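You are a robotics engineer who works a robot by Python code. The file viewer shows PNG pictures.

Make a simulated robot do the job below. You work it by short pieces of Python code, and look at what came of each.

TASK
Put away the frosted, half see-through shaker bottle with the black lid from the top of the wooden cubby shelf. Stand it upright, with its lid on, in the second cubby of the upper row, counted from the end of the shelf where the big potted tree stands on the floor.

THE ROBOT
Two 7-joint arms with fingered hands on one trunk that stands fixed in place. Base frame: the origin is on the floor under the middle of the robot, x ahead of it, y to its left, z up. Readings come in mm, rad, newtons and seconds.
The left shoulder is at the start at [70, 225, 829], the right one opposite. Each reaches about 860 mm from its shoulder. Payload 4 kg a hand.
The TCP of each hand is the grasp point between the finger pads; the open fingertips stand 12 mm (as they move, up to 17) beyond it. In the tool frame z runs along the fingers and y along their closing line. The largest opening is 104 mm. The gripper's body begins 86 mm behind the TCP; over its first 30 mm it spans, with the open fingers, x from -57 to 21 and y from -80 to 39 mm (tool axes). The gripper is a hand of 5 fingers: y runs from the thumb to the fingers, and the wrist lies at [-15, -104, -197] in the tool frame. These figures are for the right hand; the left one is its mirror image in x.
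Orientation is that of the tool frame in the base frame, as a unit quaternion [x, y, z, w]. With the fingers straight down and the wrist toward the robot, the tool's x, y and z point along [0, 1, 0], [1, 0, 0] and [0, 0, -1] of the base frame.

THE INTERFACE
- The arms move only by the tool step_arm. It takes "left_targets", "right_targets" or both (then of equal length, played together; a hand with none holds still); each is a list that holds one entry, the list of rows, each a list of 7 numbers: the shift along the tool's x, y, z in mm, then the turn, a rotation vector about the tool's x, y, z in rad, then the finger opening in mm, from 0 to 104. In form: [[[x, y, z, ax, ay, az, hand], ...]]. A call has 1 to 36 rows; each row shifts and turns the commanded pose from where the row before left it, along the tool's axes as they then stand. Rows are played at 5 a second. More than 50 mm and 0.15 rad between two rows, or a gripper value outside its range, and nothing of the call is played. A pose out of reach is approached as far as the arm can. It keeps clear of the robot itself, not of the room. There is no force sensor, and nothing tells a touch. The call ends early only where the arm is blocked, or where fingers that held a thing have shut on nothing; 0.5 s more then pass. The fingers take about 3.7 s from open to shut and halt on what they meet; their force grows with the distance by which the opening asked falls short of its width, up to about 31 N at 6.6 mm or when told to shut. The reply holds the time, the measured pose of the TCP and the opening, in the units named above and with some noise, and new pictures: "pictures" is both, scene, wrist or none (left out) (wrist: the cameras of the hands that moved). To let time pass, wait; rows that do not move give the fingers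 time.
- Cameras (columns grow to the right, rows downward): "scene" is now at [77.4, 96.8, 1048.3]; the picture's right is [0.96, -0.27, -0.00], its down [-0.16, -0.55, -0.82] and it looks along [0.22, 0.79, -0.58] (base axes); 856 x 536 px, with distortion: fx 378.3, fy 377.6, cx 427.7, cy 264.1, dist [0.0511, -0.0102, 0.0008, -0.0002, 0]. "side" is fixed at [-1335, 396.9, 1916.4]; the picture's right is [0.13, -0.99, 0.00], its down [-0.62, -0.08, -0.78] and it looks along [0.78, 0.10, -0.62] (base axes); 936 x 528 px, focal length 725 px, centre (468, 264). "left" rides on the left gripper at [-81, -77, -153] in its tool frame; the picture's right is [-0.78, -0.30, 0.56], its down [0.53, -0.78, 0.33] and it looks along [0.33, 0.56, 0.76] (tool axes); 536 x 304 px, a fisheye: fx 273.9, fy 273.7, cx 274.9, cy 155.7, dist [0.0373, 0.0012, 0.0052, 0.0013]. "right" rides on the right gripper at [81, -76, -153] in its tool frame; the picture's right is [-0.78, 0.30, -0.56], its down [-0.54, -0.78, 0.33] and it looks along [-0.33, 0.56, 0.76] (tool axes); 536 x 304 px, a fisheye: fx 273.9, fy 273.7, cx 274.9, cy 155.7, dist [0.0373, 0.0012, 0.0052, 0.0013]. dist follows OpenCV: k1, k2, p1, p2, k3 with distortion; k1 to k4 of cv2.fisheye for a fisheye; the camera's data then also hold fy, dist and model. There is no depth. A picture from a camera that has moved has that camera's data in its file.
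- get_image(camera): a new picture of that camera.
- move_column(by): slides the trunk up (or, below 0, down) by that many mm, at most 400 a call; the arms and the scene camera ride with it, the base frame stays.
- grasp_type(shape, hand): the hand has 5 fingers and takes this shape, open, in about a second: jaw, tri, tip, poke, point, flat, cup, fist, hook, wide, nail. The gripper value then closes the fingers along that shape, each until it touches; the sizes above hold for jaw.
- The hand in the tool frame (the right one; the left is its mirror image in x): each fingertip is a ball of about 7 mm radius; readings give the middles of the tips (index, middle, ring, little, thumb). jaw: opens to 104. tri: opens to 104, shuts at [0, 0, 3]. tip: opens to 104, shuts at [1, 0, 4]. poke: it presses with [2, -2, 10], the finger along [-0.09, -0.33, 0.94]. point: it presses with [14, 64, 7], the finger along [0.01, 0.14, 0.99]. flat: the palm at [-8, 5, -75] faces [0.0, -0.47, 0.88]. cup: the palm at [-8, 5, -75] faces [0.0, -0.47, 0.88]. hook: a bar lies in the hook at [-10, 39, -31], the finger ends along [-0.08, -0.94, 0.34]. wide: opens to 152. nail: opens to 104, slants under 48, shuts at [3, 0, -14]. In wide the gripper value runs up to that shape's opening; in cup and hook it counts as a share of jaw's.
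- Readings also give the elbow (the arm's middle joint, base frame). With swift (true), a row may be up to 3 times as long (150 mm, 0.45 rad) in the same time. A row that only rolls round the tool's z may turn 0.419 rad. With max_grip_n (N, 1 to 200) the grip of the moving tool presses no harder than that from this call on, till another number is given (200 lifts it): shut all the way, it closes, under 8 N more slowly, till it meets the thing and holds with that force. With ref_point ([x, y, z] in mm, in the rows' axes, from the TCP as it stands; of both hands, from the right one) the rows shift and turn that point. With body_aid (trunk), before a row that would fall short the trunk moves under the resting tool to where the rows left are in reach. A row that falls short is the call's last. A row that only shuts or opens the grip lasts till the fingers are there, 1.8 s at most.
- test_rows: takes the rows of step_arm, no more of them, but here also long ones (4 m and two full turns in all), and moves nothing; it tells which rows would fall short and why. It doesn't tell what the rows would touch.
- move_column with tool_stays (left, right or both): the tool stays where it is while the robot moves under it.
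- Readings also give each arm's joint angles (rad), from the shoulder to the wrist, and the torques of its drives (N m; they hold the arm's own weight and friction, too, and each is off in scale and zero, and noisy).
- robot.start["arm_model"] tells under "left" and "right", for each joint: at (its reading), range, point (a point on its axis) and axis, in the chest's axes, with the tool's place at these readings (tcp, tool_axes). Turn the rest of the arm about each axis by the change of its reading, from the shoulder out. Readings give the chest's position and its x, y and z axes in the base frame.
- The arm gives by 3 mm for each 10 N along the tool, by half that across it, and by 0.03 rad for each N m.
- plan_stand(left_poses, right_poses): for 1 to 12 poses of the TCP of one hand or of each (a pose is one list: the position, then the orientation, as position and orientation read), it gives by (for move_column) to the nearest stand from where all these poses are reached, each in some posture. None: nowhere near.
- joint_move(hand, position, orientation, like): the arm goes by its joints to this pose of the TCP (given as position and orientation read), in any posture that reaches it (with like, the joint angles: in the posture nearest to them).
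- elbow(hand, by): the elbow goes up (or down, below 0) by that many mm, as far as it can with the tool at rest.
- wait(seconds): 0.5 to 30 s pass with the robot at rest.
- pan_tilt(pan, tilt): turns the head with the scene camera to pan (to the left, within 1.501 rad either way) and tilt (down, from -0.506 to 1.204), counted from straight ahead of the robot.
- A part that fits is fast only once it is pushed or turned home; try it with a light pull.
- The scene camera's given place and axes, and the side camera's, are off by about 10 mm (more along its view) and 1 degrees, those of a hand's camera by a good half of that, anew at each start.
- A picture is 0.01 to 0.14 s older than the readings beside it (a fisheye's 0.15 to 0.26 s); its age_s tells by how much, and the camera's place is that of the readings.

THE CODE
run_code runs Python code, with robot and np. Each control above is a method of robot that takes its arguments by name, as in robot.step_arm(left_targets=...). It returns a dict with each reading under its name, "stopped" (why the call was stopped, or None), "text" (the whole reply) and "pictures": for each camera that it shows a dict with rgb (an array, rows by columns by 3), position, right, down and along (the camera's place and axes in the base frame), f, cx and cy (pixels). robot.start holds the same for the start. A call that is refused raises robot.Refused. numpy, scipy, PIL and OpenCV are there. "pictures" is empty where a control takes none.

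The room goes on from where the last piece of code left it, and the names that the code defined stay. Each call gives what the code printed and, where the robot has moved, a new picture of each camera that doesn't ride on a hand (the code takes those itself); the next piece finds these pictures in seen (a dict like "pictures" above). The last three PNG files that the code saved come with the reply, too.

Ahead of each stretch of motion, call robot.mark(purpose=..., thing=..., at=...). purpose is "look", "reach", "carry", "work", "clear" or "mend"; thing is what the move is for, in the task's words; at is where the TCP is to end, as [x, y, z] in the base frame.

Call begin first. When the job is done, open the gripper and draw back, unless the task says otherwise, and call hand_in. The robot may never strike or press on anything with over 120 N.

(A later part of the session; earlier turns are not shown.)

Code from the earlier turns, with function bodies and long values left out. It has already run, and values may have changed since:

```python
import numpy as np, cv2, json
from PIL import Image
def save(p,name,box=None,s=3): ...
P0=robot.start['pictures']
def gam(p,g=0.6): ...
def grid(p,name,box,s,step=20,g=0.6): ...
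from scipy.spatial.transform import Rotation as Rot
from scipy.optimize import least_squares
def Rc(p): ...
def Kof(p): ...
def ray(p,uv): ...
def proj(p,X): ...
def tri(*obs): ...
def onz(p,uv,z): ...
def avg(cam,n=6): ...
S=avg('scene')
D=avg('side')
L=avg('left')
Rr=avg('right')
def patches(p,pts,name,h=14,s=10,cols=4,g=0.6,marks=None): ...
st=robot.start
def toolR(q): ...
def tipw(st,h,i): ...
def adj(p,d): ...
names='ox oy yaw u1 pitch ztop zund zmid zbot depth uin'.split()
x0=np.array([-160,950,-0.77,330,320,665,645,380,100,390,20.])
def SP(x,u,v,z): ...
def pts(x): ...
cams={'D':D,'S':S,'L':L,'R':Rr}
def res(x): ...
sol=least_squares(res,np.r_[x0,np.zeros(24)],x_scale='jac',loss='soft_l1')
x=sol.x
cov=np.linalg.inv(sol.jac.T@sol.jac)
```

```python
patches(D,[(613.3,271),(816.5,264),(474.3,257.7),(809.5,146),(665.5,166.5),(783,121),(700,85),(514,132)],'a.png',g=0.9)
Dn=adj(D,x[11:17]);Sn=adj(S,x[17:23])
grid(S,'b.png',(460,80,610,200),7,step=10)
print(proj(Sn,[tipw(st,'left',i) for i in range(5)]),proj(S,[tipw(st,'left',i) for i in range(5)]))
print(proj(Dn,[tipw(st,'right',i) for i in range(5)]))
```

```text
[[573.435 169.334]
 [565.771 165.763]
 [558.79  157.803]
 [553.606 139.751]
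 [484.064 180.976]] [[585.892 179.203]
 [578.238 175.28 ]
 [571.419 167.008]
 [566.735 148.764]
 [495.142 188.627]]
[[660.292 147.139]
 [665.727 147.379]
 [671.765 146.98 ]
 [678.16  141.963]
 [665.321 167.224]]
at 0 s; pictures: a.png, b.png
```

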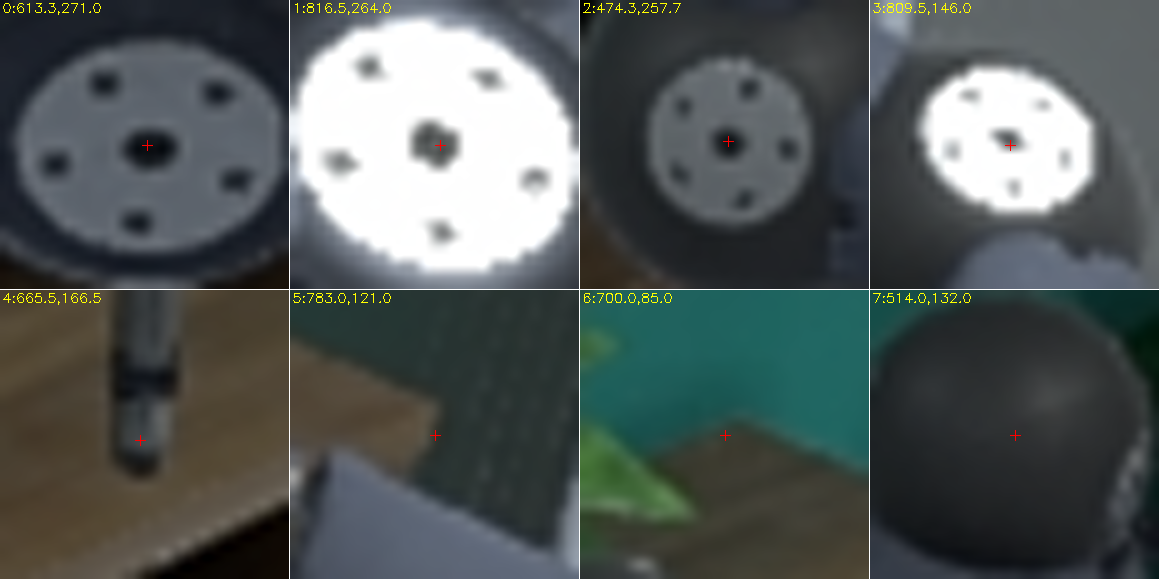

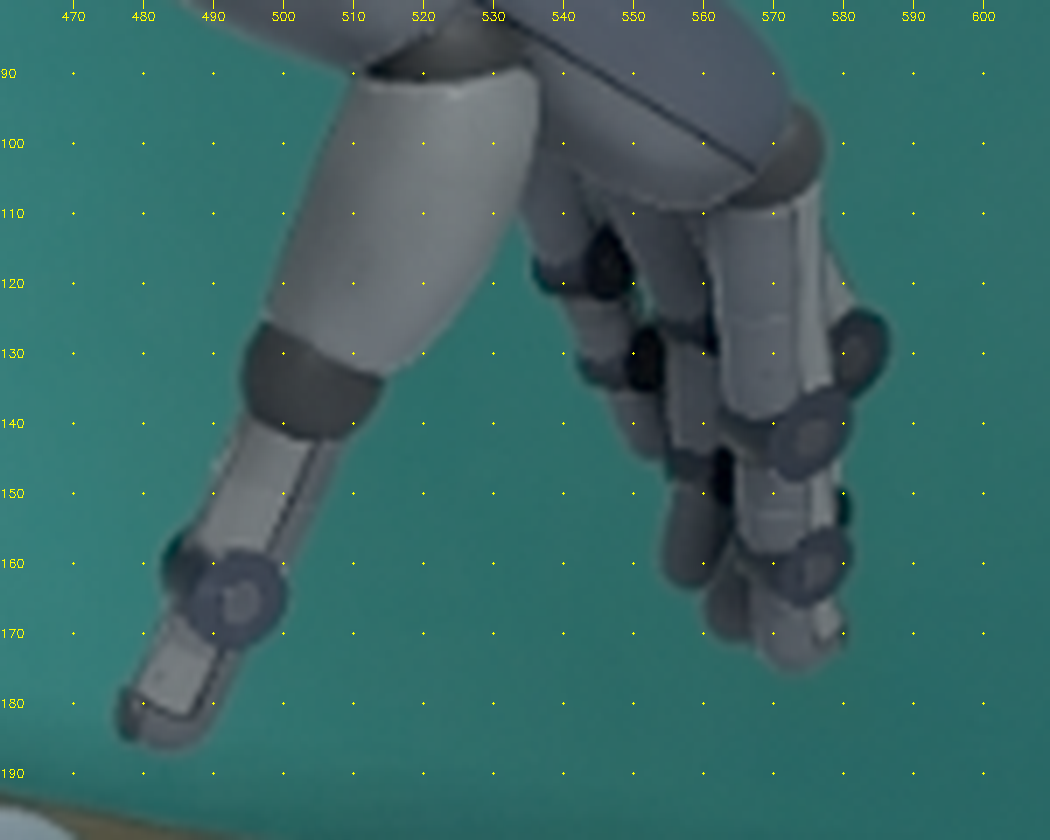

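```python
AM=st['arm_model']; CH=np.array([0,0,828.7])
def jp(h,j,off): return CH+np.array(AM[h]['point'][j])+off*np.array(AM[h]['axis'][j])
names='ox oy yaw u1 u2 u3 u4 ztop zund zmid zbot depth uin len so eo inset'.split()
N=len(names)
x0=np.array([-163,972,-0.783,343,677,1010,1344,632,610,345,65,382,19,2020,70,45,2.])
def pts(x):
    ox,oy,yaw,u1,u2,u3,u4,zt,zu,zm,zb,dp,ui,ln,so,eo,ins=x[:N]
    U=[0,u1,u2,u3,u4]
    d=lambda k,z:SP(x,U[k],ins if z==zm else 0,z)
    return {'D':[(SP(x,0,0,zt),(295.3,354)),(SP(x,0,dp,zt),(232.5,275.5)),(SP(x,0,0,0),(328,502.3)),(SP(x,ui,0,zu),(304,357.3)),(d(1,zu),(413,303)),(d(1,zm),(417.5,371.5)),(d(1,zb),(420.5,432)),(d(2,zm),(505,323.3)),(d(2,zb),(502.5,383.5)),(d(3,zu),(590,216.5)),(d(3,zb),(574,340.5)),(d(4,zu),(660.5,182.5)),(SP(x,ui,ins,zm),(318.3,425.7)),(SP(x,0,dp,0),(271,421)),(tipw(st,'left',4),(517,192.5)),(tipw(st,'right',4),(665.5,167.3)),
      (SP(x,ln,0,zt),(783.5,118)),(SP(x,ln,dp,zt),(701,83.5)),(jp('left',1,-so),(613.4,271.2)),(jp('right',1,-so),(816.1,264)),(jp('left',3,-eo),(474.4,257.8)),(jp('right',3,eo),(809.2,145.5))],
     'S':[(SP(x,0,0,zt),(207,220)),(SP(x,ui,0,zu),(217.3,230)),(SP(x,ui,ins,zm),(251,315.5)),(d(2,zu),(495.7,318)),(d(2,zm),(484,414.3)),(d(2,zb),(476,483.3)),(d(3,zu),(750.7,400.7)),(d(3,zm),(675.8,498.3)),(tipw(st,'left',4),(484,181.3)),(tipw(st,'left',0),(573.2,169.7)),(tipw(st,'left',2),(558.5,158.5))],
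     'L':[(d(2,zu),(360.5,247)),(d(2,zm),(391,250.3)),(d(2,zb),(405.5,251.7)),(d(3,zu),(409.3,61.5)),(d(3,zm),(424.3,120.5)),(d(4,zm),(437.7,26))],
     'R':[(d(3,zu),(65.5,168.7)),(d(3,zm),(78,202.3)),(d(3,zb),(84.5,218)),(d(4,zu),(259.5,133.2)),(d(4,zm),(208.5,171.3)),(d(4,zb),(180.5,193.3)),(SP(x,ln,0,zt),(411,108.5))]}
def res(x):
    out=[]
    P=pts(x)
    for i,k in enumerate('DSLR'):
        d=x[N+6*i:N+6+6*i]; c=adj(cams[k],d)
        for X,uv in P[k]: out+=list((proj(c,X)[0]-uv)/0.7)
        sc=1 if k in 'DS' else 0.55
        out+=list(d[:3]/(np.array([6,6,12])*sc))+list(d[3:]/(0.015*sc))
    out.append((x[16]-2)/2)
    return np.array(out)
sol=least_squares(res,np.r_[x0,np.zeros(24)],x_scale='jac')
x=sol.x
cov=np.linalg.inv(sol.jac.T@sol.jac)
for n,v,e in zip(names,x,np.sqrt(np.diag(cov))): print(n,round(v,3),round(e,3))
print(x[N:].reshape(4,6)); print(res(x).round(1))
OFF=dict(zip('DSLR',x[N:].reshape(4,6)))
Dn,Sn,Ln,Rn=[adj(cams[k],OFF[k]) for k in 'DSLR']
SH=x[:N].copy()
grid(S,'a.png',(425,185,500,275),12,step=5,g=0.5)
grid(D,'b.png',(400,200,480,260),14,step=5,g=0.5)
grid(L,'c.png',(175,255,295,304),10,step=5,g=0.6)
```

```text
ox -161.785 2.659
oy 970.936 2.167
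yaw -0.784 0.003
u1 343.176 1.784
u2 675.62 2.001
u3 1009.39 2.605
u4 1341.518 3.517
ztop 631.569 1.627
zund 609.904 1.435
zmid 346.612 2.052
zbot 67.848 2.898
depth 382.303 2.376
uin 19.127 1.404
len 2025.901 6.422
so 53.828 2.246
eo 46.052 3.052
inset 0.547 0.83
[[  6.719   5.348  -1.116  -0.007  -0.001  -0.001]
 [ -1.795   5.747   1.078  -0.002   0.026   0.032]
 [ -0.505  -3.553  -3.564  -0.009   0.004   0.004]
 [ -0.097  -2.761 -13.172  -0.012   0.009   0.002]]
[ 0.9  0.4 -0.5 -0.7 -1.   0.5  0.3 -0.4 -0.1  1.  -0.6 -0.7  0.8 -0.2 -0.2 -0.3 -0.2 -0.1 -0.1  0.5  0.   0.4  0.6 -0.7 -0.6 -0.9 -0.1  1.2  0.7  1.4 -0.1
  0.4 -0.6 -0.4  0.2 -0.8  0.3  0.4 -0.9 -0.2  0.6 -0.5  0.3 -0.1  1.1  0.9 -0.1 -0.5 -0.1 -0.1  1.2 -0.  -0.2  0.4 -0.8  0.5 -0.2  1.   0.  -0.5 -0.2 -0.8
 -0.4  1.   0.4 -0.2  0.1 -0.4 -0.  -0.2  0.1 -0.6 -0.3  1.   0.1 -0.1  1.7  2.1  0.1 -0.1 -0.1 -0.3  0.4 -0.3 -0.4 -2.1  0.2  2.4 -0.   0.7 -0.2 -1.1 -0.5
 -1.1  0.5  0.5 -1.3 -0.5  0.8  0.2  1.6  0.1  1.  -0.7 -0.6  0.5 -0.8  0.4 -0.3  0.6 -0.  -0.8 -2.  -1.4  1.   0.2 -0.7]
at 0 s; pictures: a.png, b.png, c.png
```

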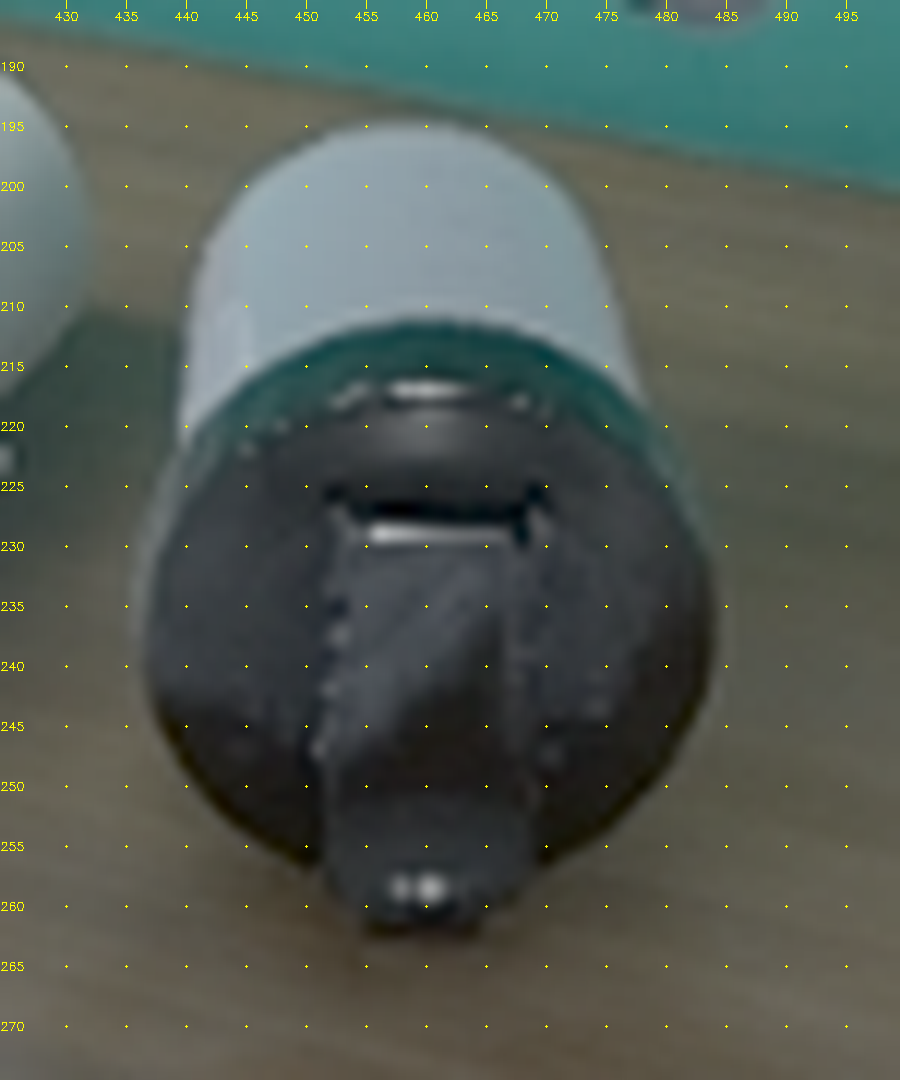

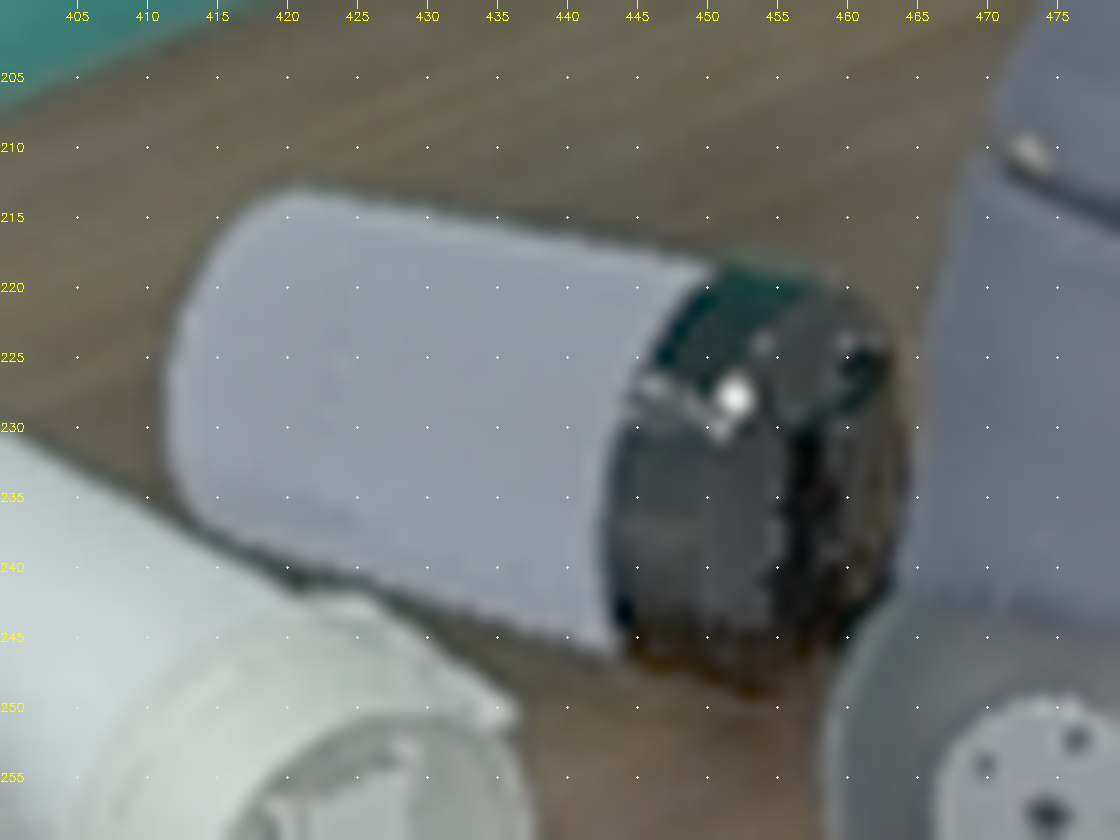

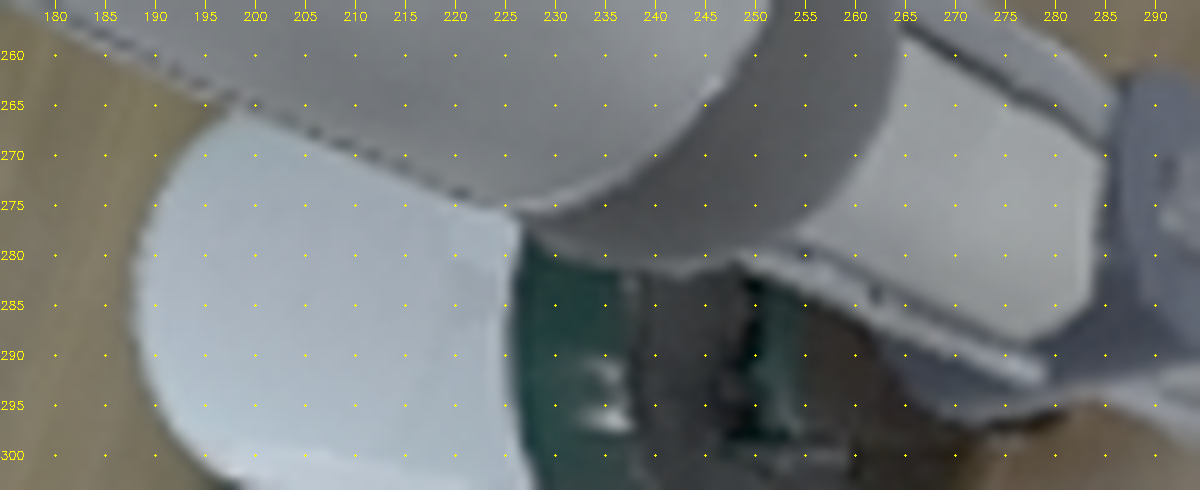

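```python
obs={0:[(Sn,[(441.3,206),(445,200),(450,196.5),(458,194.4),(465,195.8),(470,199),(474,204.5)]),(Dn,[(420,213),(416,216),(413,221),(411.2,228),(411.8,234),(414,237.7)]),(Ln,[(197,266),(191.5,272),(188,282),(188.5,291),(192,298),(198,303)])],
1:[(Sn,[(440.5,221),(445,216.3),(452,212.5),(460,211.2),(468,212.3),(475,216),(479,220)]),(Dn,[(451,218.3),(447,223),(444.3,229),(442.7,236),(442.7,242),(444,246)]),(Ln,[(226.7,278),(225.3,287),(225.8,295),(227.5,303)])],
2:[(Sn,[(460,217.3),(452,218.5),(445,222),(468,218.3),(436.5,238),(484,237),(440,249),(450,256.5),(470,256.3),(479,250)]),(Dn,[(458,220),(454,224),(451,230.5),(449.5,238)]),(Ln,[(238,283),(237.5,290),(238,297)])]}
def axis_of(yaw,pit): return np.array([np.cos(yaw)*np.cos(pit),np.sin(yaw)*np.cos(pit),np.sin(pit)])
def circ(c,a,r,n=360):
    e1=np.cross(a,[0.01,0.02,1.]) if abs(a[2])<0.9 else np.cross(a,[1.,0,0]); e1/=np.linalg.norm(e1); e2=np.cross(a,e1)
    t=np.linspace(0,2*np.pi,n); return c+r*(np.outer(np.cos(t),e1)+np.outer(np.sin(t),e2))
def pdist(poly,uv):
    a=poly[:-1];b=poly[1:];ab=b-a;t=np.clip(((uv-a)*ab).sum(1)/(ab*ab).sum(1),0,1)
    d=np.linalg.norm(a+ab*t[:,None]-uv,axis=1);i=d.argmin()
    w=uv-a[i]
    return d[i]*np.sign(ab[i,0]*w[1]-ab[i,1]*w[0])
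def rb(b):
    a=axis_of(b[3],b[4]);out=[]
    for k,(l,r) in enumerate([(0,b[5]),(b[6],b[7]),(b[8],b[9])]):
        C=circ(b[:3]+a*l,a,r)
        for c,uvs in obs[k]:
            pl=proj(c,C); out+=[pdist(pl,np.array(uv)) for uv in uvs]
    return np.array(out)
print(tri((Sn,(458,210)),(Dn,(418,226))),tri((Sn,(460,236)),(Dn,(455,234))))
sb=least_squares(rb,[340,790,670,-1.9,0.03,36,120,42,145,42],x_scale='jac')
B=sb.x;print(B,rb(B).round(1)); print(np.sqrt(np.diag(np.linalg.inv(sb.jac.T@sb.jac)))*0.5)
def toS(X):
    c,s=np.cos(SH[2]),np.sin(SH[2]);X=np.array(X,float);d=X[...,:2]-SH[:2]
    return np.stack([d[...,0]*c+d[...,1]*s,-d[...,0]*s+d[...,1]*c,X[...,2]],-1)
A=axis_of(B[3],B[4])
print(toS(B[:3]),toS(B[:3]+A*B[8]))
def overlay(c,curves,name,box,s,g=0.6):
    im=Image.fromarray(gam(c,g)).crop(box)
    im=np.array(im.resize((int(im.width*s),int(im.height*s)),Image.LANCZOS))
    for C in curves:
        pl=((proj(c,C)-box[:2]+0.5)*s).astype(np.int32); cv2.polylines(im,[pl],False,(255,0,0),1)
    Image.fromarray(im).save(name)
cur=[circ(B[:3]+A*l,A,r) for l,r in [(0,B[5]),(B[6],B[7]),(B[8],B[9])]]+[np.array([B[:3],B[:3]+A*180])]
overlay(Sn,cur,'a.png',(350,170,500,275),8);overlay(Dn,cur,'b.png',(370,200,480,290),10)
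print('hinge',tri((Sn,(460,229)),(Dn,(461.5,227)),(Ln,(254,291))))
```

```text
(array([356.099, 764.377, 669.026]), [1.4950866640709297, 1.495086664070873]) (array([313.843, 648.118, 680.498]), [0.1417249578469395, 0.14172495784683387])
[356.252 765.962 668.183  -1.911   0.088  37.48  105.232  43.225 130.295  43.153] [-0.6 -0.7 -0.8 -0.6 -0.6 -0.5 -0.2  0.1 -0.8 -0.7 -0.4 -0.5 -0.2  0.6  0.6  0.9  1.1  0.9  0.6 -0.1 -0.3 -0.4 -0.6 -0.6 -0.5 -0.4 -0.3 -1.4 -1.4 -1.2 -0.9
 -0.5  0.9  1.   1.1  1.9 -1.3 -0.8 -0.3 -1.3  0.4 -0.1  0.5  0.2  0.2  0.2 -0.1 -0.3 -0.3 -0.2  0.6  0.8  1.1]
[0.55  0.877 0.905 0.005 0.009 0.651 1.287 0.631 1.285 0.328]
[511.655 220.421 668.183] [567.313 103.167 679.601]
hinge (array([305.194, 628.325, 711.077]), [2.7269394418305635, 1.685721424337276, 1.688037461578835])
at 0 s; pictures: a.png, b.png
```

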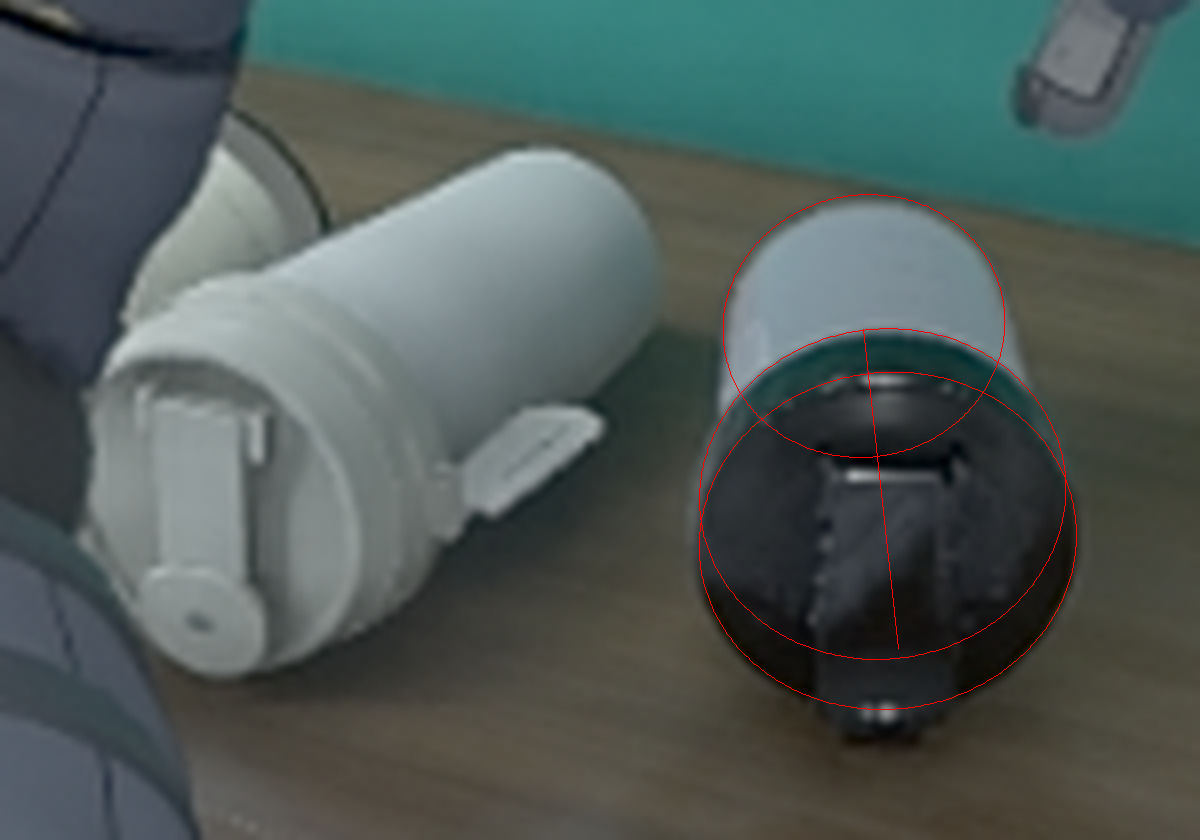

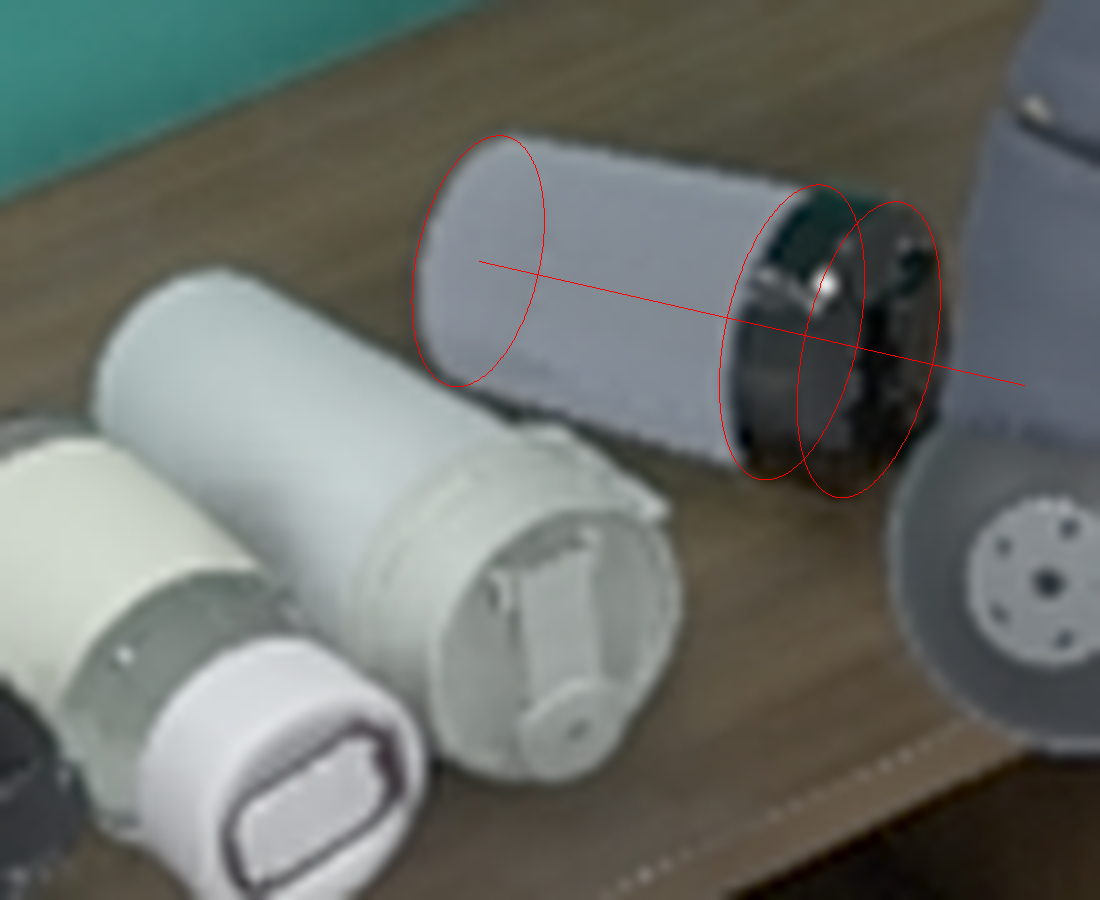

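```python
for n,a,b in [('white base',(417,204),(392,240)),('white lid',(378,234),(425,264)),('flap near',(411,234),(436.5,250.5)),('flap tip',(424,222),(425,242.5))]:
    X,e=tri((Sn,a),(Dn,b));print(n,X,e,toS(X))
for z in (660,675,690): print('flap tip at',onz(Sn,(425.5,223),z),proj(Dn,onz(Sn,(425.5,223),z)))
am=AM['left'];PT=np.array(am['point']);AX=np.array(am['axis']);AX/=np.linalg.norm(AX,axis=1)[:,None];Q0=np.array(am['at']);RG=np.array(am['range'])
TA=np.array(am['tool_axes']).T
def fk(q,ch=828.7):
    R=np.eye(3);t=np.array([0,0,ch]);ps=[];ax=[]
    for i in range(7):
        ps.append(R@PT[i]+t);ax.append(R@AX[i])
        Ri=Rot.from_rotvec(AX[i]*(q[i]-Q0[i])).as_matrix()
        t=t+R@(PT[i]-Ri@PT[i]);R=R@Ri
    return R@np.array(am['tcp'])+t,R@TA,np.array(ps),np.array(ax)
def jac(q,ch=828.7):
    p,R,ps,ax=fk(q,ch);return p,R,np.vstack([np.cross(ax,p-ps).T,ax.T]),ps
def ik(q,p,R,ch=828.7,k=0.03,it=15):
    q=q.copy();mid=RG.mean(1);half=(RG[:,1]-RG[:,0])/2
    for i in range(it):
        pc,Rcur,J,ps=jac(q,ch);J=J.copy();J[:3]/=300
        e=np.r_[(p-pc)/300,Rot.from_matrix(R@Rcur.T).as_rotvec()]
        Jp=J.T@np.linalg.inv(J@J.T+1e-4*np.eye(6))
        g=-((q-mid)/half)**3*(k if i<it-4 else 0)
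        q=np.clip(q+Jp@e+(np.eye(7)-Jp@J)@g,RG[:,0],RG[:,1])
    return q,np.linalg.norm(e)
A=axis_of(B[3],0.08);B0=np.array([356.3,766,668.3])
xg=-A;yg=np.cross([0,0,-1.],xg);yg/=np.linalg.norm(yg);zg=np.cross(xg,yg)
Rg=np.c_[xg,yg,zg];Pg=B0+A*83+zg*4
print(Rg,Pg,'thumb',Pg+Rg@[0,-68,2],toS(Pg+Rg@[0,-68,2]))
def Rplace(phi): 
    z=np.array([np.cos(phi),np.sin(phi),0]);xx=np.array([0,0,-1.]);return np.c_[xx,np.cross(z,xx),z]
def W(u,v,z): return SP(SH,u,v,z)
def rows_from(p,R,poses,gaps):
    rows=[]
    if np.isscalar(gaps): gaps=[gaps]*len(poses)
    for (p2,R2),g in zip(poses,gaps):
        rows.append([float(v) for v in np.r_[R.T@(p2-p),Rot.from_matrix(R.T@R2).as_rotvec(),g]]);p,R=p2,R2
    return rows
def slerp(R1,R2,t): return R1@Rot.from_rotvec(Rot.from_matrix(R1.T@R2).as_rotvec()*t).as_matrix()
from math import comb
def bez(P,t):
    n=len(P)-1;return sum(comb(n,i)*t**i*(1-t)**(n-i)*np.array(P[i],float) for i in range(n+1))
def ss(t): t=np.clip(t,0,1);return t*t*(3-2*t)
Ps=np.array(st['left_position']);Rs=toolR(st['left_orientation'])
Ppre=Pg-zg*95
appr=[(bez([Ps,Ps+[0,110,0],Ppre-zg*70,Ppre],ss(t)*0.6+0.4*t),slerp(Rs,Rg,ss(t))) for t in np.linspace(0,1,11)[1:]]
def sim(q,poses,ch=828.7,k=0.03,pr=1):
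    for i,(p,R) in enumerate(poses):
        q,e=ik(q,p,R,ch,k);ps=fk(q,ch)[2]
        if pr and (i%pr==0 or i==len(poses)-1): print(i,q.round(2),round(e,3),'tcp',toS(p).round(),'el',toS(ps[3]).round(),'wr',toS(ps[5]).round())
    return q
qg=sim(Q0,appr+[(Pg,Rg)],pr=3)
for phi in (5,20,35):
    Rp=Rplace(np.radians(phi));print('phi',phi)
    g=toS(Pg)
    car=[(bez([Pg,W(g[0],g[1],830),W(530,-120,850),W(520,-150,660),W(515,-110,470)],t),slerp(Rg,Rp,ss((t-0.08)/0.8))) for t in np.linspace(0,1,26)[1:]]+[(W(515,v,465),Rp) for v in (-60,0,50,100)]
    sim(qg,car,pr=4)
print(robot.test_rows(left_targets=[rows_from(Ps,Rs,appr+[(Pg,Rg)],104)])['text'])
```

```text
white base [283.545 826.659 665.722] [1.7111820275679188, 1.7111820275678584] [417.309 212.104 665.722]
white lid [172.483 709.947 676.982] [0.6674171287894005, 0.667417128789528] [421.006  51.036 676.982]
flap near [231.338 687.751 679.238] [0.46484469800981043, 0.46484469800983474] [478.365  76.852 679.238]
flap tip [269.004 727.389 676.176] [0.5684728360463003, 0.5684728360463271] [477.072 131.517 676.176]
flap tip at [279.776 751.191 660.   ] [[417.633 243.904]]
flap tip at [271.756 725.489 675.   ] [[425.806 242.108]]
flap tip at [263.736 699.786 690.   ] [[434.126 240.28 ]]
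[[ 0.333  0.943 -0.027]
 [ 0.94  -0.334 -0.075]
 [-0.08   0.    -0.997]] [328.574 687.71  670.946] thumb [264.422 710.26  668.952] [485.916 116.148 668.952]
0 [-0.02  1.4   1.1   1.93  1.6  -2.01  0.23] 0.002 tcp [682.   4. 867.] el [ 465. -127.  792.] wr [ 597.  -58. 1064.]
3 [-0.06  1.4   1.12  1.56  1.52 -2.   -0.22] 0.0 tcp [614.  76. 854.] el [ 464. -128.  789.] wr [ 519.   29. 1051.]
6 [-0.08  1.46  1.02  1.12  1.54 -1.92 -0.69] 0.0 tcp [556. 140. 811.] el [ 464. -125.  808.] wr [ 452.  113. 1007.]
9 [-0.08  1.42  0.94  1.03  1.55 -1.89 -0.85] 0.0 tcp [544. 152. 766.] el [ 465. -126.  795.] wr [437. 135. 961.]
10 [-0.11  1.19  0.98  1.18  1.42 -1.84 -0.9 ] 0.0 tcp [547. 145. 671.] el [ 470. -144.  721.] wr [440. 128. 866.]
phi 5
0 [-0.12  1.23  1.01  1.17  1.45 -1.86 -0.87] 0.0 tcp [547. 143. 695.] el [ 467. -141.  734.] wr [440. 126. 891.]
4 [-0.18  1.21  1.28  1.34  1.5  -2.01 -0.62] 0.0 tcp [544.  97. 763.] el [ 459. -150.  732.] wr [419.  71. 947.]
8 [-0.29  0.94  1.66  1.67  1.64 -1.95 -0.13] 0.0 tcp [538.  21. 783.] el [ 457. -205.  659.] wr [369. -48. 913.]
12 [-0.34  0.45  1.89  2.05  1.73 -1.67  0.29] 0.0 tcp [531. -52. 757.] el [ 505. -322.  559.] wr [ 367. -195.  807.]
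16 [-0.23 -0.1   1.99  2.26  1.71 -1.37  0.42] 0.0 tcp [ 524. -103.  689.] el [ 643. -433.  509.] wr [ 423. -303.  686.]
20 [-0.06 -0.4   2.01  2.15  1.71 -1.22  0.24] 0.0 tcp [ 519. -123.  588.] el [ 749. -463.  518.] wr [ 469. -340.  574.]
24 [-0.02 -0.36  1.96  1.77  1.77 -1.22 -0.13] 0.0 tcp [ 515. -110.  470.] el [ 750. -445.  513.] wr [ 468. -328.  455.]
28 [ 0.12  0.02  1.65  1.46  1.53 -0.91 -0.13] 0.0 tcp [515. 100. 465.] el [ 698. -321.  501.] wr [ 468. -118.  450.]
phi 20
0 [-0.12  1.23  1.01  1.17  1.45 -1.86 -0.87] 0.0 tcp [547. 143. 695.] el [ 467. -141.  734.] wr [440. 126. 891.]
4 [-0.17  1.2   1.28  1.35  1.49 -2.   -0.61] 0.0 tcp [544.  97. 763.] el [ 460. -151.  728.] wr [418.  67. 946.]
8 [-0.26  0.9   1.67  1.74  1.6  -1.92 -0.11] 0.0 tcp [538.  21. 783.] el [ 463. -209.  647.] wr [373. -66. 907.]
12 [-0.28  0.37  1.92  2.17  1.64 -1.59  0.3 ] 0.0 tcp [531. -52. 757.] el [ 531. -331.  542.] wr [ 391. -222.  797.]
16 [-0.08 -0.22  2.05  2.4   1.56 -1.26  0.42] 0.0 tcp [ 524. -103.  689.] el [ 704. -428.  504.] wr [ 471. -321.  680.]
20 [ 0.31 -0.4   2.28  2.28  1.52 -1.23  0.2 ] 0.014 tcp [ 519. -123.  588.] el [ 830. -389.  530.] wr [ 525. -345.  574.]
24 [ 0.3  -0.38  2.24  1.88  1.63 -1.2  -0.18] 0.0 tcp [ 515. -110.  470.] el [ 824. -385.  527.] wr [ 526. -333.  455.]
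28 [ 0.4  -0.08  1.87  1.58  1.36 -0.84 -0.23] 0.0 tcp [515. 100. 465.] el [ 782. -283.  522.] wr [ 526. -123.  450.]
phi 35
0 [-0.12  1.23  1.01  1.17  1.45 -1.86 -0.87] 0.0 tcp [547. 143. 695.] el [ 467. -141.  734.] wr [440. 126. 891.]
4 [-0.17  1.19  1.29  1.37  1.48 -1.99 -0.6 ] 0.0 tcp [544.  97. 763.] el [ 460. -152.  725.] wr [418.  63. 945.]
8 [-0.24  0.86  1.69  1.81  1.55 -1.88 -0.11] 0.0 tcp [538.  21. 783.] el [ 470. -214.  634.] wr [379. -83. 901.]
12 [-0.21  0.29  1.94  2.29  1.53 -1.51  0.3 ] 0.0 tcp [531. -52. 757.] el [ 561. -337.  526.] wr [ 419. -244.  786.]
16 [ 0.11 -0.33  2.1   2.51  1.4  -1.14  0.36] 0.017 tcp [ 524. -103.  689.] el [ 773. -413.  512.] wr [ 520. -326.  670.]
20 [ 0.63 -0.4   2.47  2.37  1.42 -1.15  0.06] 0.002 tcp [ 519. -123.  588.] el [ 894. -328.  571.] wr [ 584. -336.  573.]
24 [ 0.57 -0.37  2.44  1.96  1.59 -1.1  -0.31] 0.0 tcp [ 515. -110.  470.] el [ 876. -332.  557.] wr [ 583. -323.  455.]
28 [ 0.66 -0.11  2.05  1.63  1.38 -0.74 -0.48] 0.0 tcp [515. 100. 465.] el [ 843. -240.  563.] wr [ 583. -113.  450.]
every row is in reach
left fingertips at the last pose, as now bent (base frame): [[383.0, 663.0, 669.0], [390.0, 679.0, 666.0], [396.0, 694.0, 669.0], [399.0, 711.0, 687.0], [275.0, 708.0, 669.0]]
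at 0 s; pictures: scene, side
```

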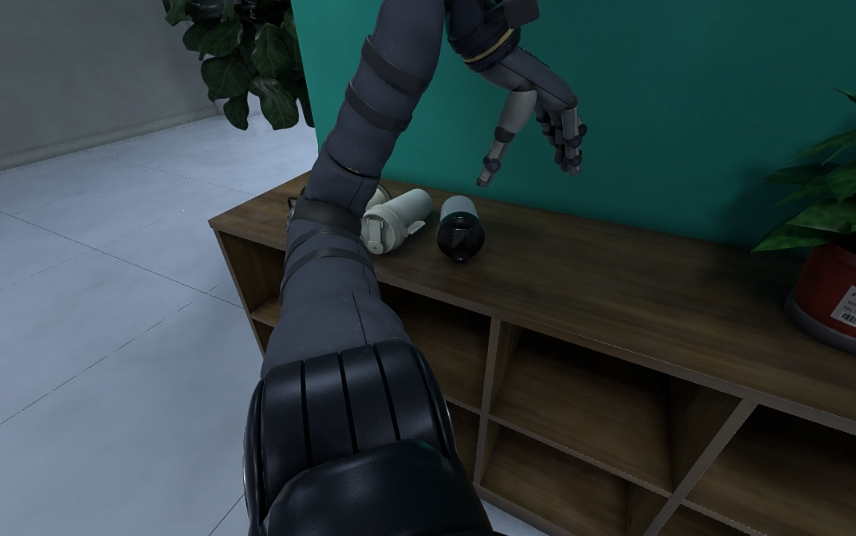

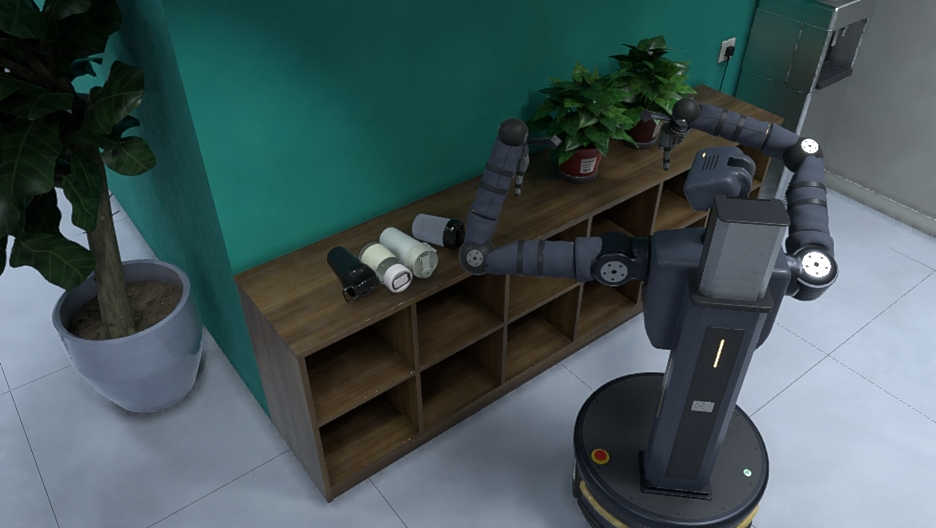

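```python
def onplane(c,uv,p0,n):
    o,d=ray(c,uv);return o+d*((p0-o)@n)/(d@n)
for nm,xo,l in [('thumb in',0,[(484,186.5),(489,182),(493,173),(500,165),(502,156),(508,143),(514,135),(523,127),(531,113),(536,95)]),('thumb out',0,[(476,181),(483,160),(494,139),(494,130),(503,106),(511,90)]),('index in',-6,[(567,169),(565,152),(563,135),(561,112),(548,107),(537,100)])]:
    print(nm,[ (Rs.T@(onplane(Sn,uv,Ps+Rs[:,0]*xo,Rs[:,0])-Ps))[1:].round().tolist() for uv in l])
def carry(Pg,Rg,phi,u0,u1,zc=465,n=22):
    Rp=Rplace(np.radians(phi));g=toS(Pg)
    car=[(bez([Pg,W(g[0],g[1],850),W(u0+20,-110,830),W(u0-10,-110,650),W(u0,-85,zc+10)],t),slerp(Rg,Rp,ss((t-0.08)/0.8))) for t in np.linspace(0,1,n+1)[1:]]
    car+=[(W(u0+(u1-u0)*t,-85+185*t,zc),Rp) for t in (0.25,0.5,0.75,1)]+[(W(u1,100,zc-27),Rp)]
    return car
for phi,u0,u1 in [(0,465,530),(10,470,520),(-10,460,540),(17,480,510)]:
    car=carry(Pg,Rg,phi,u0,u1);print('phi',phi)
    sim(qg,car,pr=4)
    print(robot.test_rows(left_targets=[rows_from(Ps,Rs,appr[1::2]+[(Pg,Rg)]+car,104)])['text'])
```

```text
thumb in [[-58.0, 10.0], [-52.0, 5.0], [-48.0, -6.0], [-40.0, -14.0], [-39.0, -25.0], [-33.0, -39.0], [-27.0, -47.0], [-17.0, -54.0], [-9.0, -68.0], [-6.0, -86.0]]
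thumb out [[-69.0, 1.0], [-62.0, -23.0], [-51.0, -45.0], [-52.0, -55.0], [-44.0, -78.0], [-37.0, -93.0]]
index in [[48.0, 0.0], [40.0, -21.0], [33.0, -42.0], [24.0, -68.0], [7.0, -74.0], [-8.0, -82.0]]
phi 0
0 [-0.12  1.24  1.01  1.17  1.46 -1.87 -0.86] 0.0 tcp [547. 142. 701.] el [ 466. -140.  738.] wr [439. 125. 897.]
4 [-0.25  1.22  1.38  1.32  1.53 -2.01 -0.58] 0.014 tcp [532.  88. 774.] el [ 453. -155.  735.] wr [400.  60. 952.]
8 [-0.34  0.87  1.77  1.64  1.68 -1.93 -0.06] 0.0 tcp [508.   8. 778.] el [ 454. -227.  644.] wr [331. -75. 886.]
12 [-0.34  0.33  1.95  1.95  1.75 -1.6   0.29] 0.0 tcp [484. -58. 725.] el [ 524. -354.  543.] wr [ 333. -222.  749.]
16 [-0.22 -0.1   1.96  2.01  1.72 -1.32  0.35] 0.0 tcp [468. -91. 628.] el [ 644. -432.  508.] wr [ 385. -299.  616.]
20 [-0.16 -0.18  1.9   1.71  1.78 -1.26  0.02] 0.0 tcp [464. -89. 507.] el [ 678. -435.  506.] wr [ 398. -302.  492.]
24 [ 0.01 -0.03  1.66  1.5   1.62 -1.02 -0.11] 0.0 tcp [514.  54. 465.] el [ 683. -356.  498.] wr [ 448. -160.  450.]
26 [ 0.07  0.05  1.61  1.33  1.63 -0.96 -0.23] 0.0 tcp [530. 100. 438.] el [ 680. -323.  501.] wr [ 464. -113.  423.]
every row is in reach
left fingertips at the last pose, as now bent (base frame): [[290.0, 726.0, 444.0], [291.0, 727.0, 427.0], [287.0, 728.0, 410.0], [268.0, 725.0, 395.0], [288.0, 609.0, 438.0]]
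phi 10
0 [-0.12  1.24  1.01  1.17  1.46 -1.87 -0.86] 0.0 tcp [547. 142. 701.] el [ 466. -140.  738.] wr [439. 125. 897.]
4 [-0.23  1.2   1.38  1.34  1.52 -2.01 -0.57] 0.01 tcp [533.  88. 774.] el [ 455. -155.  730.] wr [400.  56. 951.]
8 [-0.31  0.83  1.78  1.71  1.64 -1.9  -0.05] 0.0 tcp [511.   8. 778.] el [ 461. -230.  633.] wr [338. -90. 881.]
12 [-0.28  0.26  1.97  2.06  1.67 -1.53  0.32] 0.0 tcp [488. -58. 725.] el [ 551. -359.  529.] wr [ 359. -240.  743.]
16 [-0.11 -0.19  2.01  2.13  1.61 -1.22  0.37] 0.0 tcp [473. -91. 628.] el [ 691. -427.  504.] wr [ 426. -310.  615.]
20 [-0.03 -0.27  1.98  1.83  1.7  -1.14  0.02] 0.0 tcp [469. -89. 507.] el [ 728. -428.  506.] wr [ 441. -311.  492.]
24 [ 0.12 -0.1   1.73  1.59  1.55 -0.91 -0.13] 0.0 tcp [508.  54. 465.] el [ 725. -351.  500.] wr [ 479. -168.  450.]
26 [ 0.16 -0.02  1.68  1.41  1.59 -0.84 -0.26] 0.0 tcp [520. 100. 438.] el [ 718. -320.  502.] wr [ 492. -122.  423.]
every row is in reach
left fingertips at the last pose, as now bent (base frame): [[272.0, 733.0, 444.0], [273.0, 734.0, 427.0], [269.0, 734.0, 410.0], [251.0, 728.0, 395.0], [291.0, 617.0, 438.0]]
phi -10
0 [-0.12  1.24  1.01  1.17  1.46 -1.87 -0.86] 0.0 tcp [546. 142. 701.] el [ 466. -140.  738.] wr [439. 125. 897.]
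4 [-0.27  1.23  1.38  1.3   1.55 -2.01 -0.59] 0.018 tcp [531.  88. 774.] el [ 452. -155.  739.] wr [399.  64. 953.]
8 [-0.39  0.91  1.77  1.57  1.72 -1.96 -0.09] 0.0 tcp [506.   8. 778.] el [ 446. -224.  657.] wr [325. -60. 891.]
12 [-0.4   0.4   1.92  1.83  1.83 -1.67  0.26] 0.0 tcp [480. -58. 725.] el [ 501. -348.  559.] wr [ 310. -200.  755.]
16 [-0.32 -0.    1.92  1.87  1.83 -1.42  0.31] 0.0 tcp [463. -91. 628.] el [ 601. -430.  517.] wr [ 347. -282.  618.]
20 [-0.27 -0.08  1.84  1.57  1.85 -1.38 -0.  ] 0.0 tcp [459. -89. 507.] el [ 630. -435.  511.] wr [ 357. -288.  492.]
24 [-0.08  0.07  1.6   1.4   1.7  -1.14 -0.11] 0.0 tcp [520.  54. 465.] el [ 642. -353.  502.] wr [ 418. -145.  450.]
26 [-0.    0.15  1.54  1.22  1.69 -1.08 -0.23] 0.0 tcp [540. 100. 438.] el [ 643. -317.  505.] wr [438. -99. 423.]
every row is in reach
left fingertips at the last pose, as now bent (base frame): [[306.0, 718.0, 444.0], [308.0, 718.0, 427.0], [304.0, 720.0, 410.0], [285.0, 720.0, 395.0], [285.0, 603.0, 438.0]]
phi 17
0 [-0.12  1.24  1.01  1.17  1.46 -1.87 -0.86] 0.0 tcp [547. 142. 701.] el [ 466. -140.  738.] wr [439. 125. 897.]
4 [-0.21  1.19  1.37  1.36  1.51 -2.01 -0.56] 0.006 tcp [536.  88. 774.] el [ 457. -155.  727.] wr [402.  53. 951.]
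8 [-0.28  0.8   1.78  1.77  1.61 -1.87 -0.03] 0.0 tcp [516.   8. 778.] el [ 468. -232.  624.] wr [ 348. -100.  878.]
12 [-0.23  0.2   1.97  2.15  1.6  -1.48  0.34] 0.0 tcp [496. -58. 725.] el [ 575. -362.  519.] wr [ 384. -251.  738.]
16 [-0.   -0.26  2.04  2.23  1.52 -1.15  0.37] 0.0 tcp [482. -91. 628.] el [ 732. -421.  506.] wr [ 461. -313.  614.]
20 [ 0.08 -0.34  2.03  1.91  1.65 -1.06 -0.  ] 0.0 tcp [479. -89. 507.] el [ 769. -419.  512.] wr [ 478. -312.  492.]
24 [ 0.2  -0.14  1.79  1.64  1.51 -0.84 -0.16] 0.0 tcp [502.  54. 465.] el [ 755. -341.  505.] wr [ 502. -170.  450.]
26 [ 0.24 -0.05  1.74  1.45  1.56 -0.77 -0.3 ] 0.0 tcp [510. 100. 438.] el [ 742. -311.  507.] wr [ 509. -123.  423.]
every row is in reach
left fingertips at the last pose, as now bent (base frame): [[258.0, 739.0, 444.0], [259.0, 740.0, 427.0], [255.0, 740.0, 410.0], [237.0, 732.0, 395.0], [291.0, 627.0, 438.0]]
at 0 s; pictures: scene, side
```

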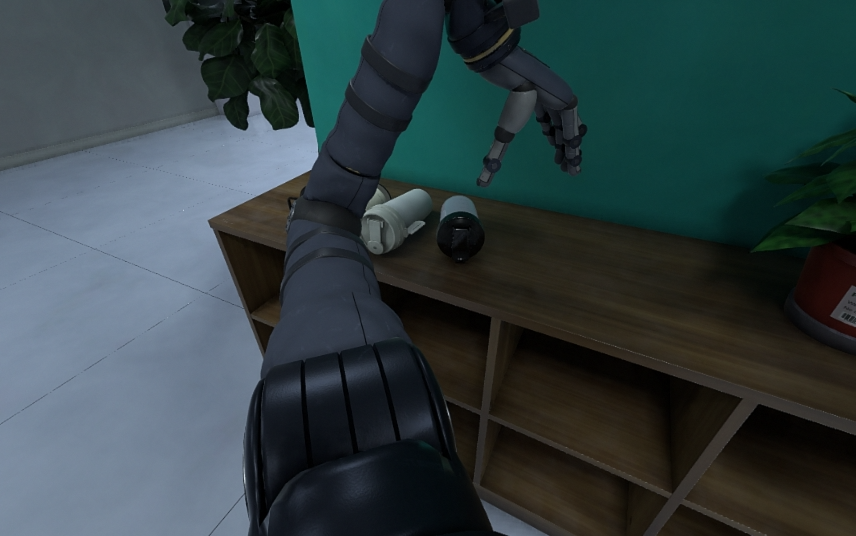

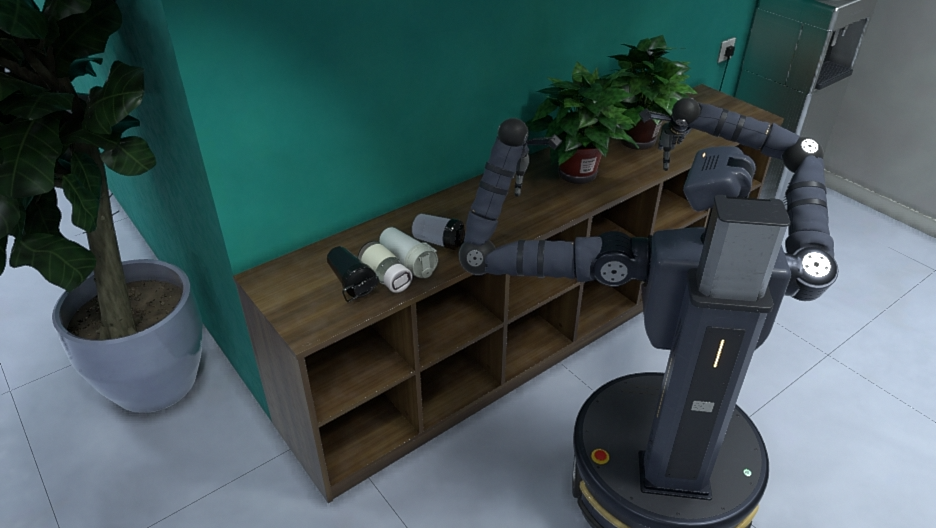

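```python
grid(L,'a.png',(150,90,330,304),5,step=10,g=0.8)
Lt=dict(Ln)
for n,a,b in [('idx tip',(573.2,169.7),(258,139.5)),('idx DIP',(576,160.5),(254.5,134)),('idx PIP',(575,141.5),(237,125)),('idx MCP',(569,101),(186,116)),('thumb IP',(493.5,165),(293,276)),('thumb tip',(484,181.3),(303,290))]:
    X,e=tri((Sn,a),(Ln,b));print(n,(Rs.T@(X-Ps)).round(),np.round(e,1))
for xo in (0,5,10): print('mid PIP',xo,(Rs.T@(onplane(Sn,(582,129.5),Ps+Rs[:,0]*xo,Rs[:,0])-Ps)).round(),(Rs.T@(onplane(Sn,(577,153),Ps+Rs[:,0]*xo,Rs[:,0])-Ps)).round())
print(proj(Ln,[tipw(st,'left',i) for i in range(5)]))
```

```text
idx tip [-3. 62.  4.] [1.7 1.7]
idx DIP [ -8.  58. -10.] [1. 1.]
idx PIP [-10.  50. -35.] [2.3 2.3]
idx MCP [ -8.  33. -80.] [2.8 2.8]
thumb IP [ -4. -50. -17.] [0.4 0.4]
thumb tip [  4. -57.   4.] [0.3 0.3]
mid PIP 0 [  0.  62. -43.] [  0.  63. -16.]
mid PIP 5 [  5.  66. -42.] [  5.  67. -13.]
mid PIP 10 [ 10.  70. -40.] [ 10.  71. -11.]
[[261.877 143.146]
 [247.473 153.966]
 [229.024 162.856]
 [201.068 167.246]
 [307.38  289.961]]
at 0 s; pictures: a.png
```

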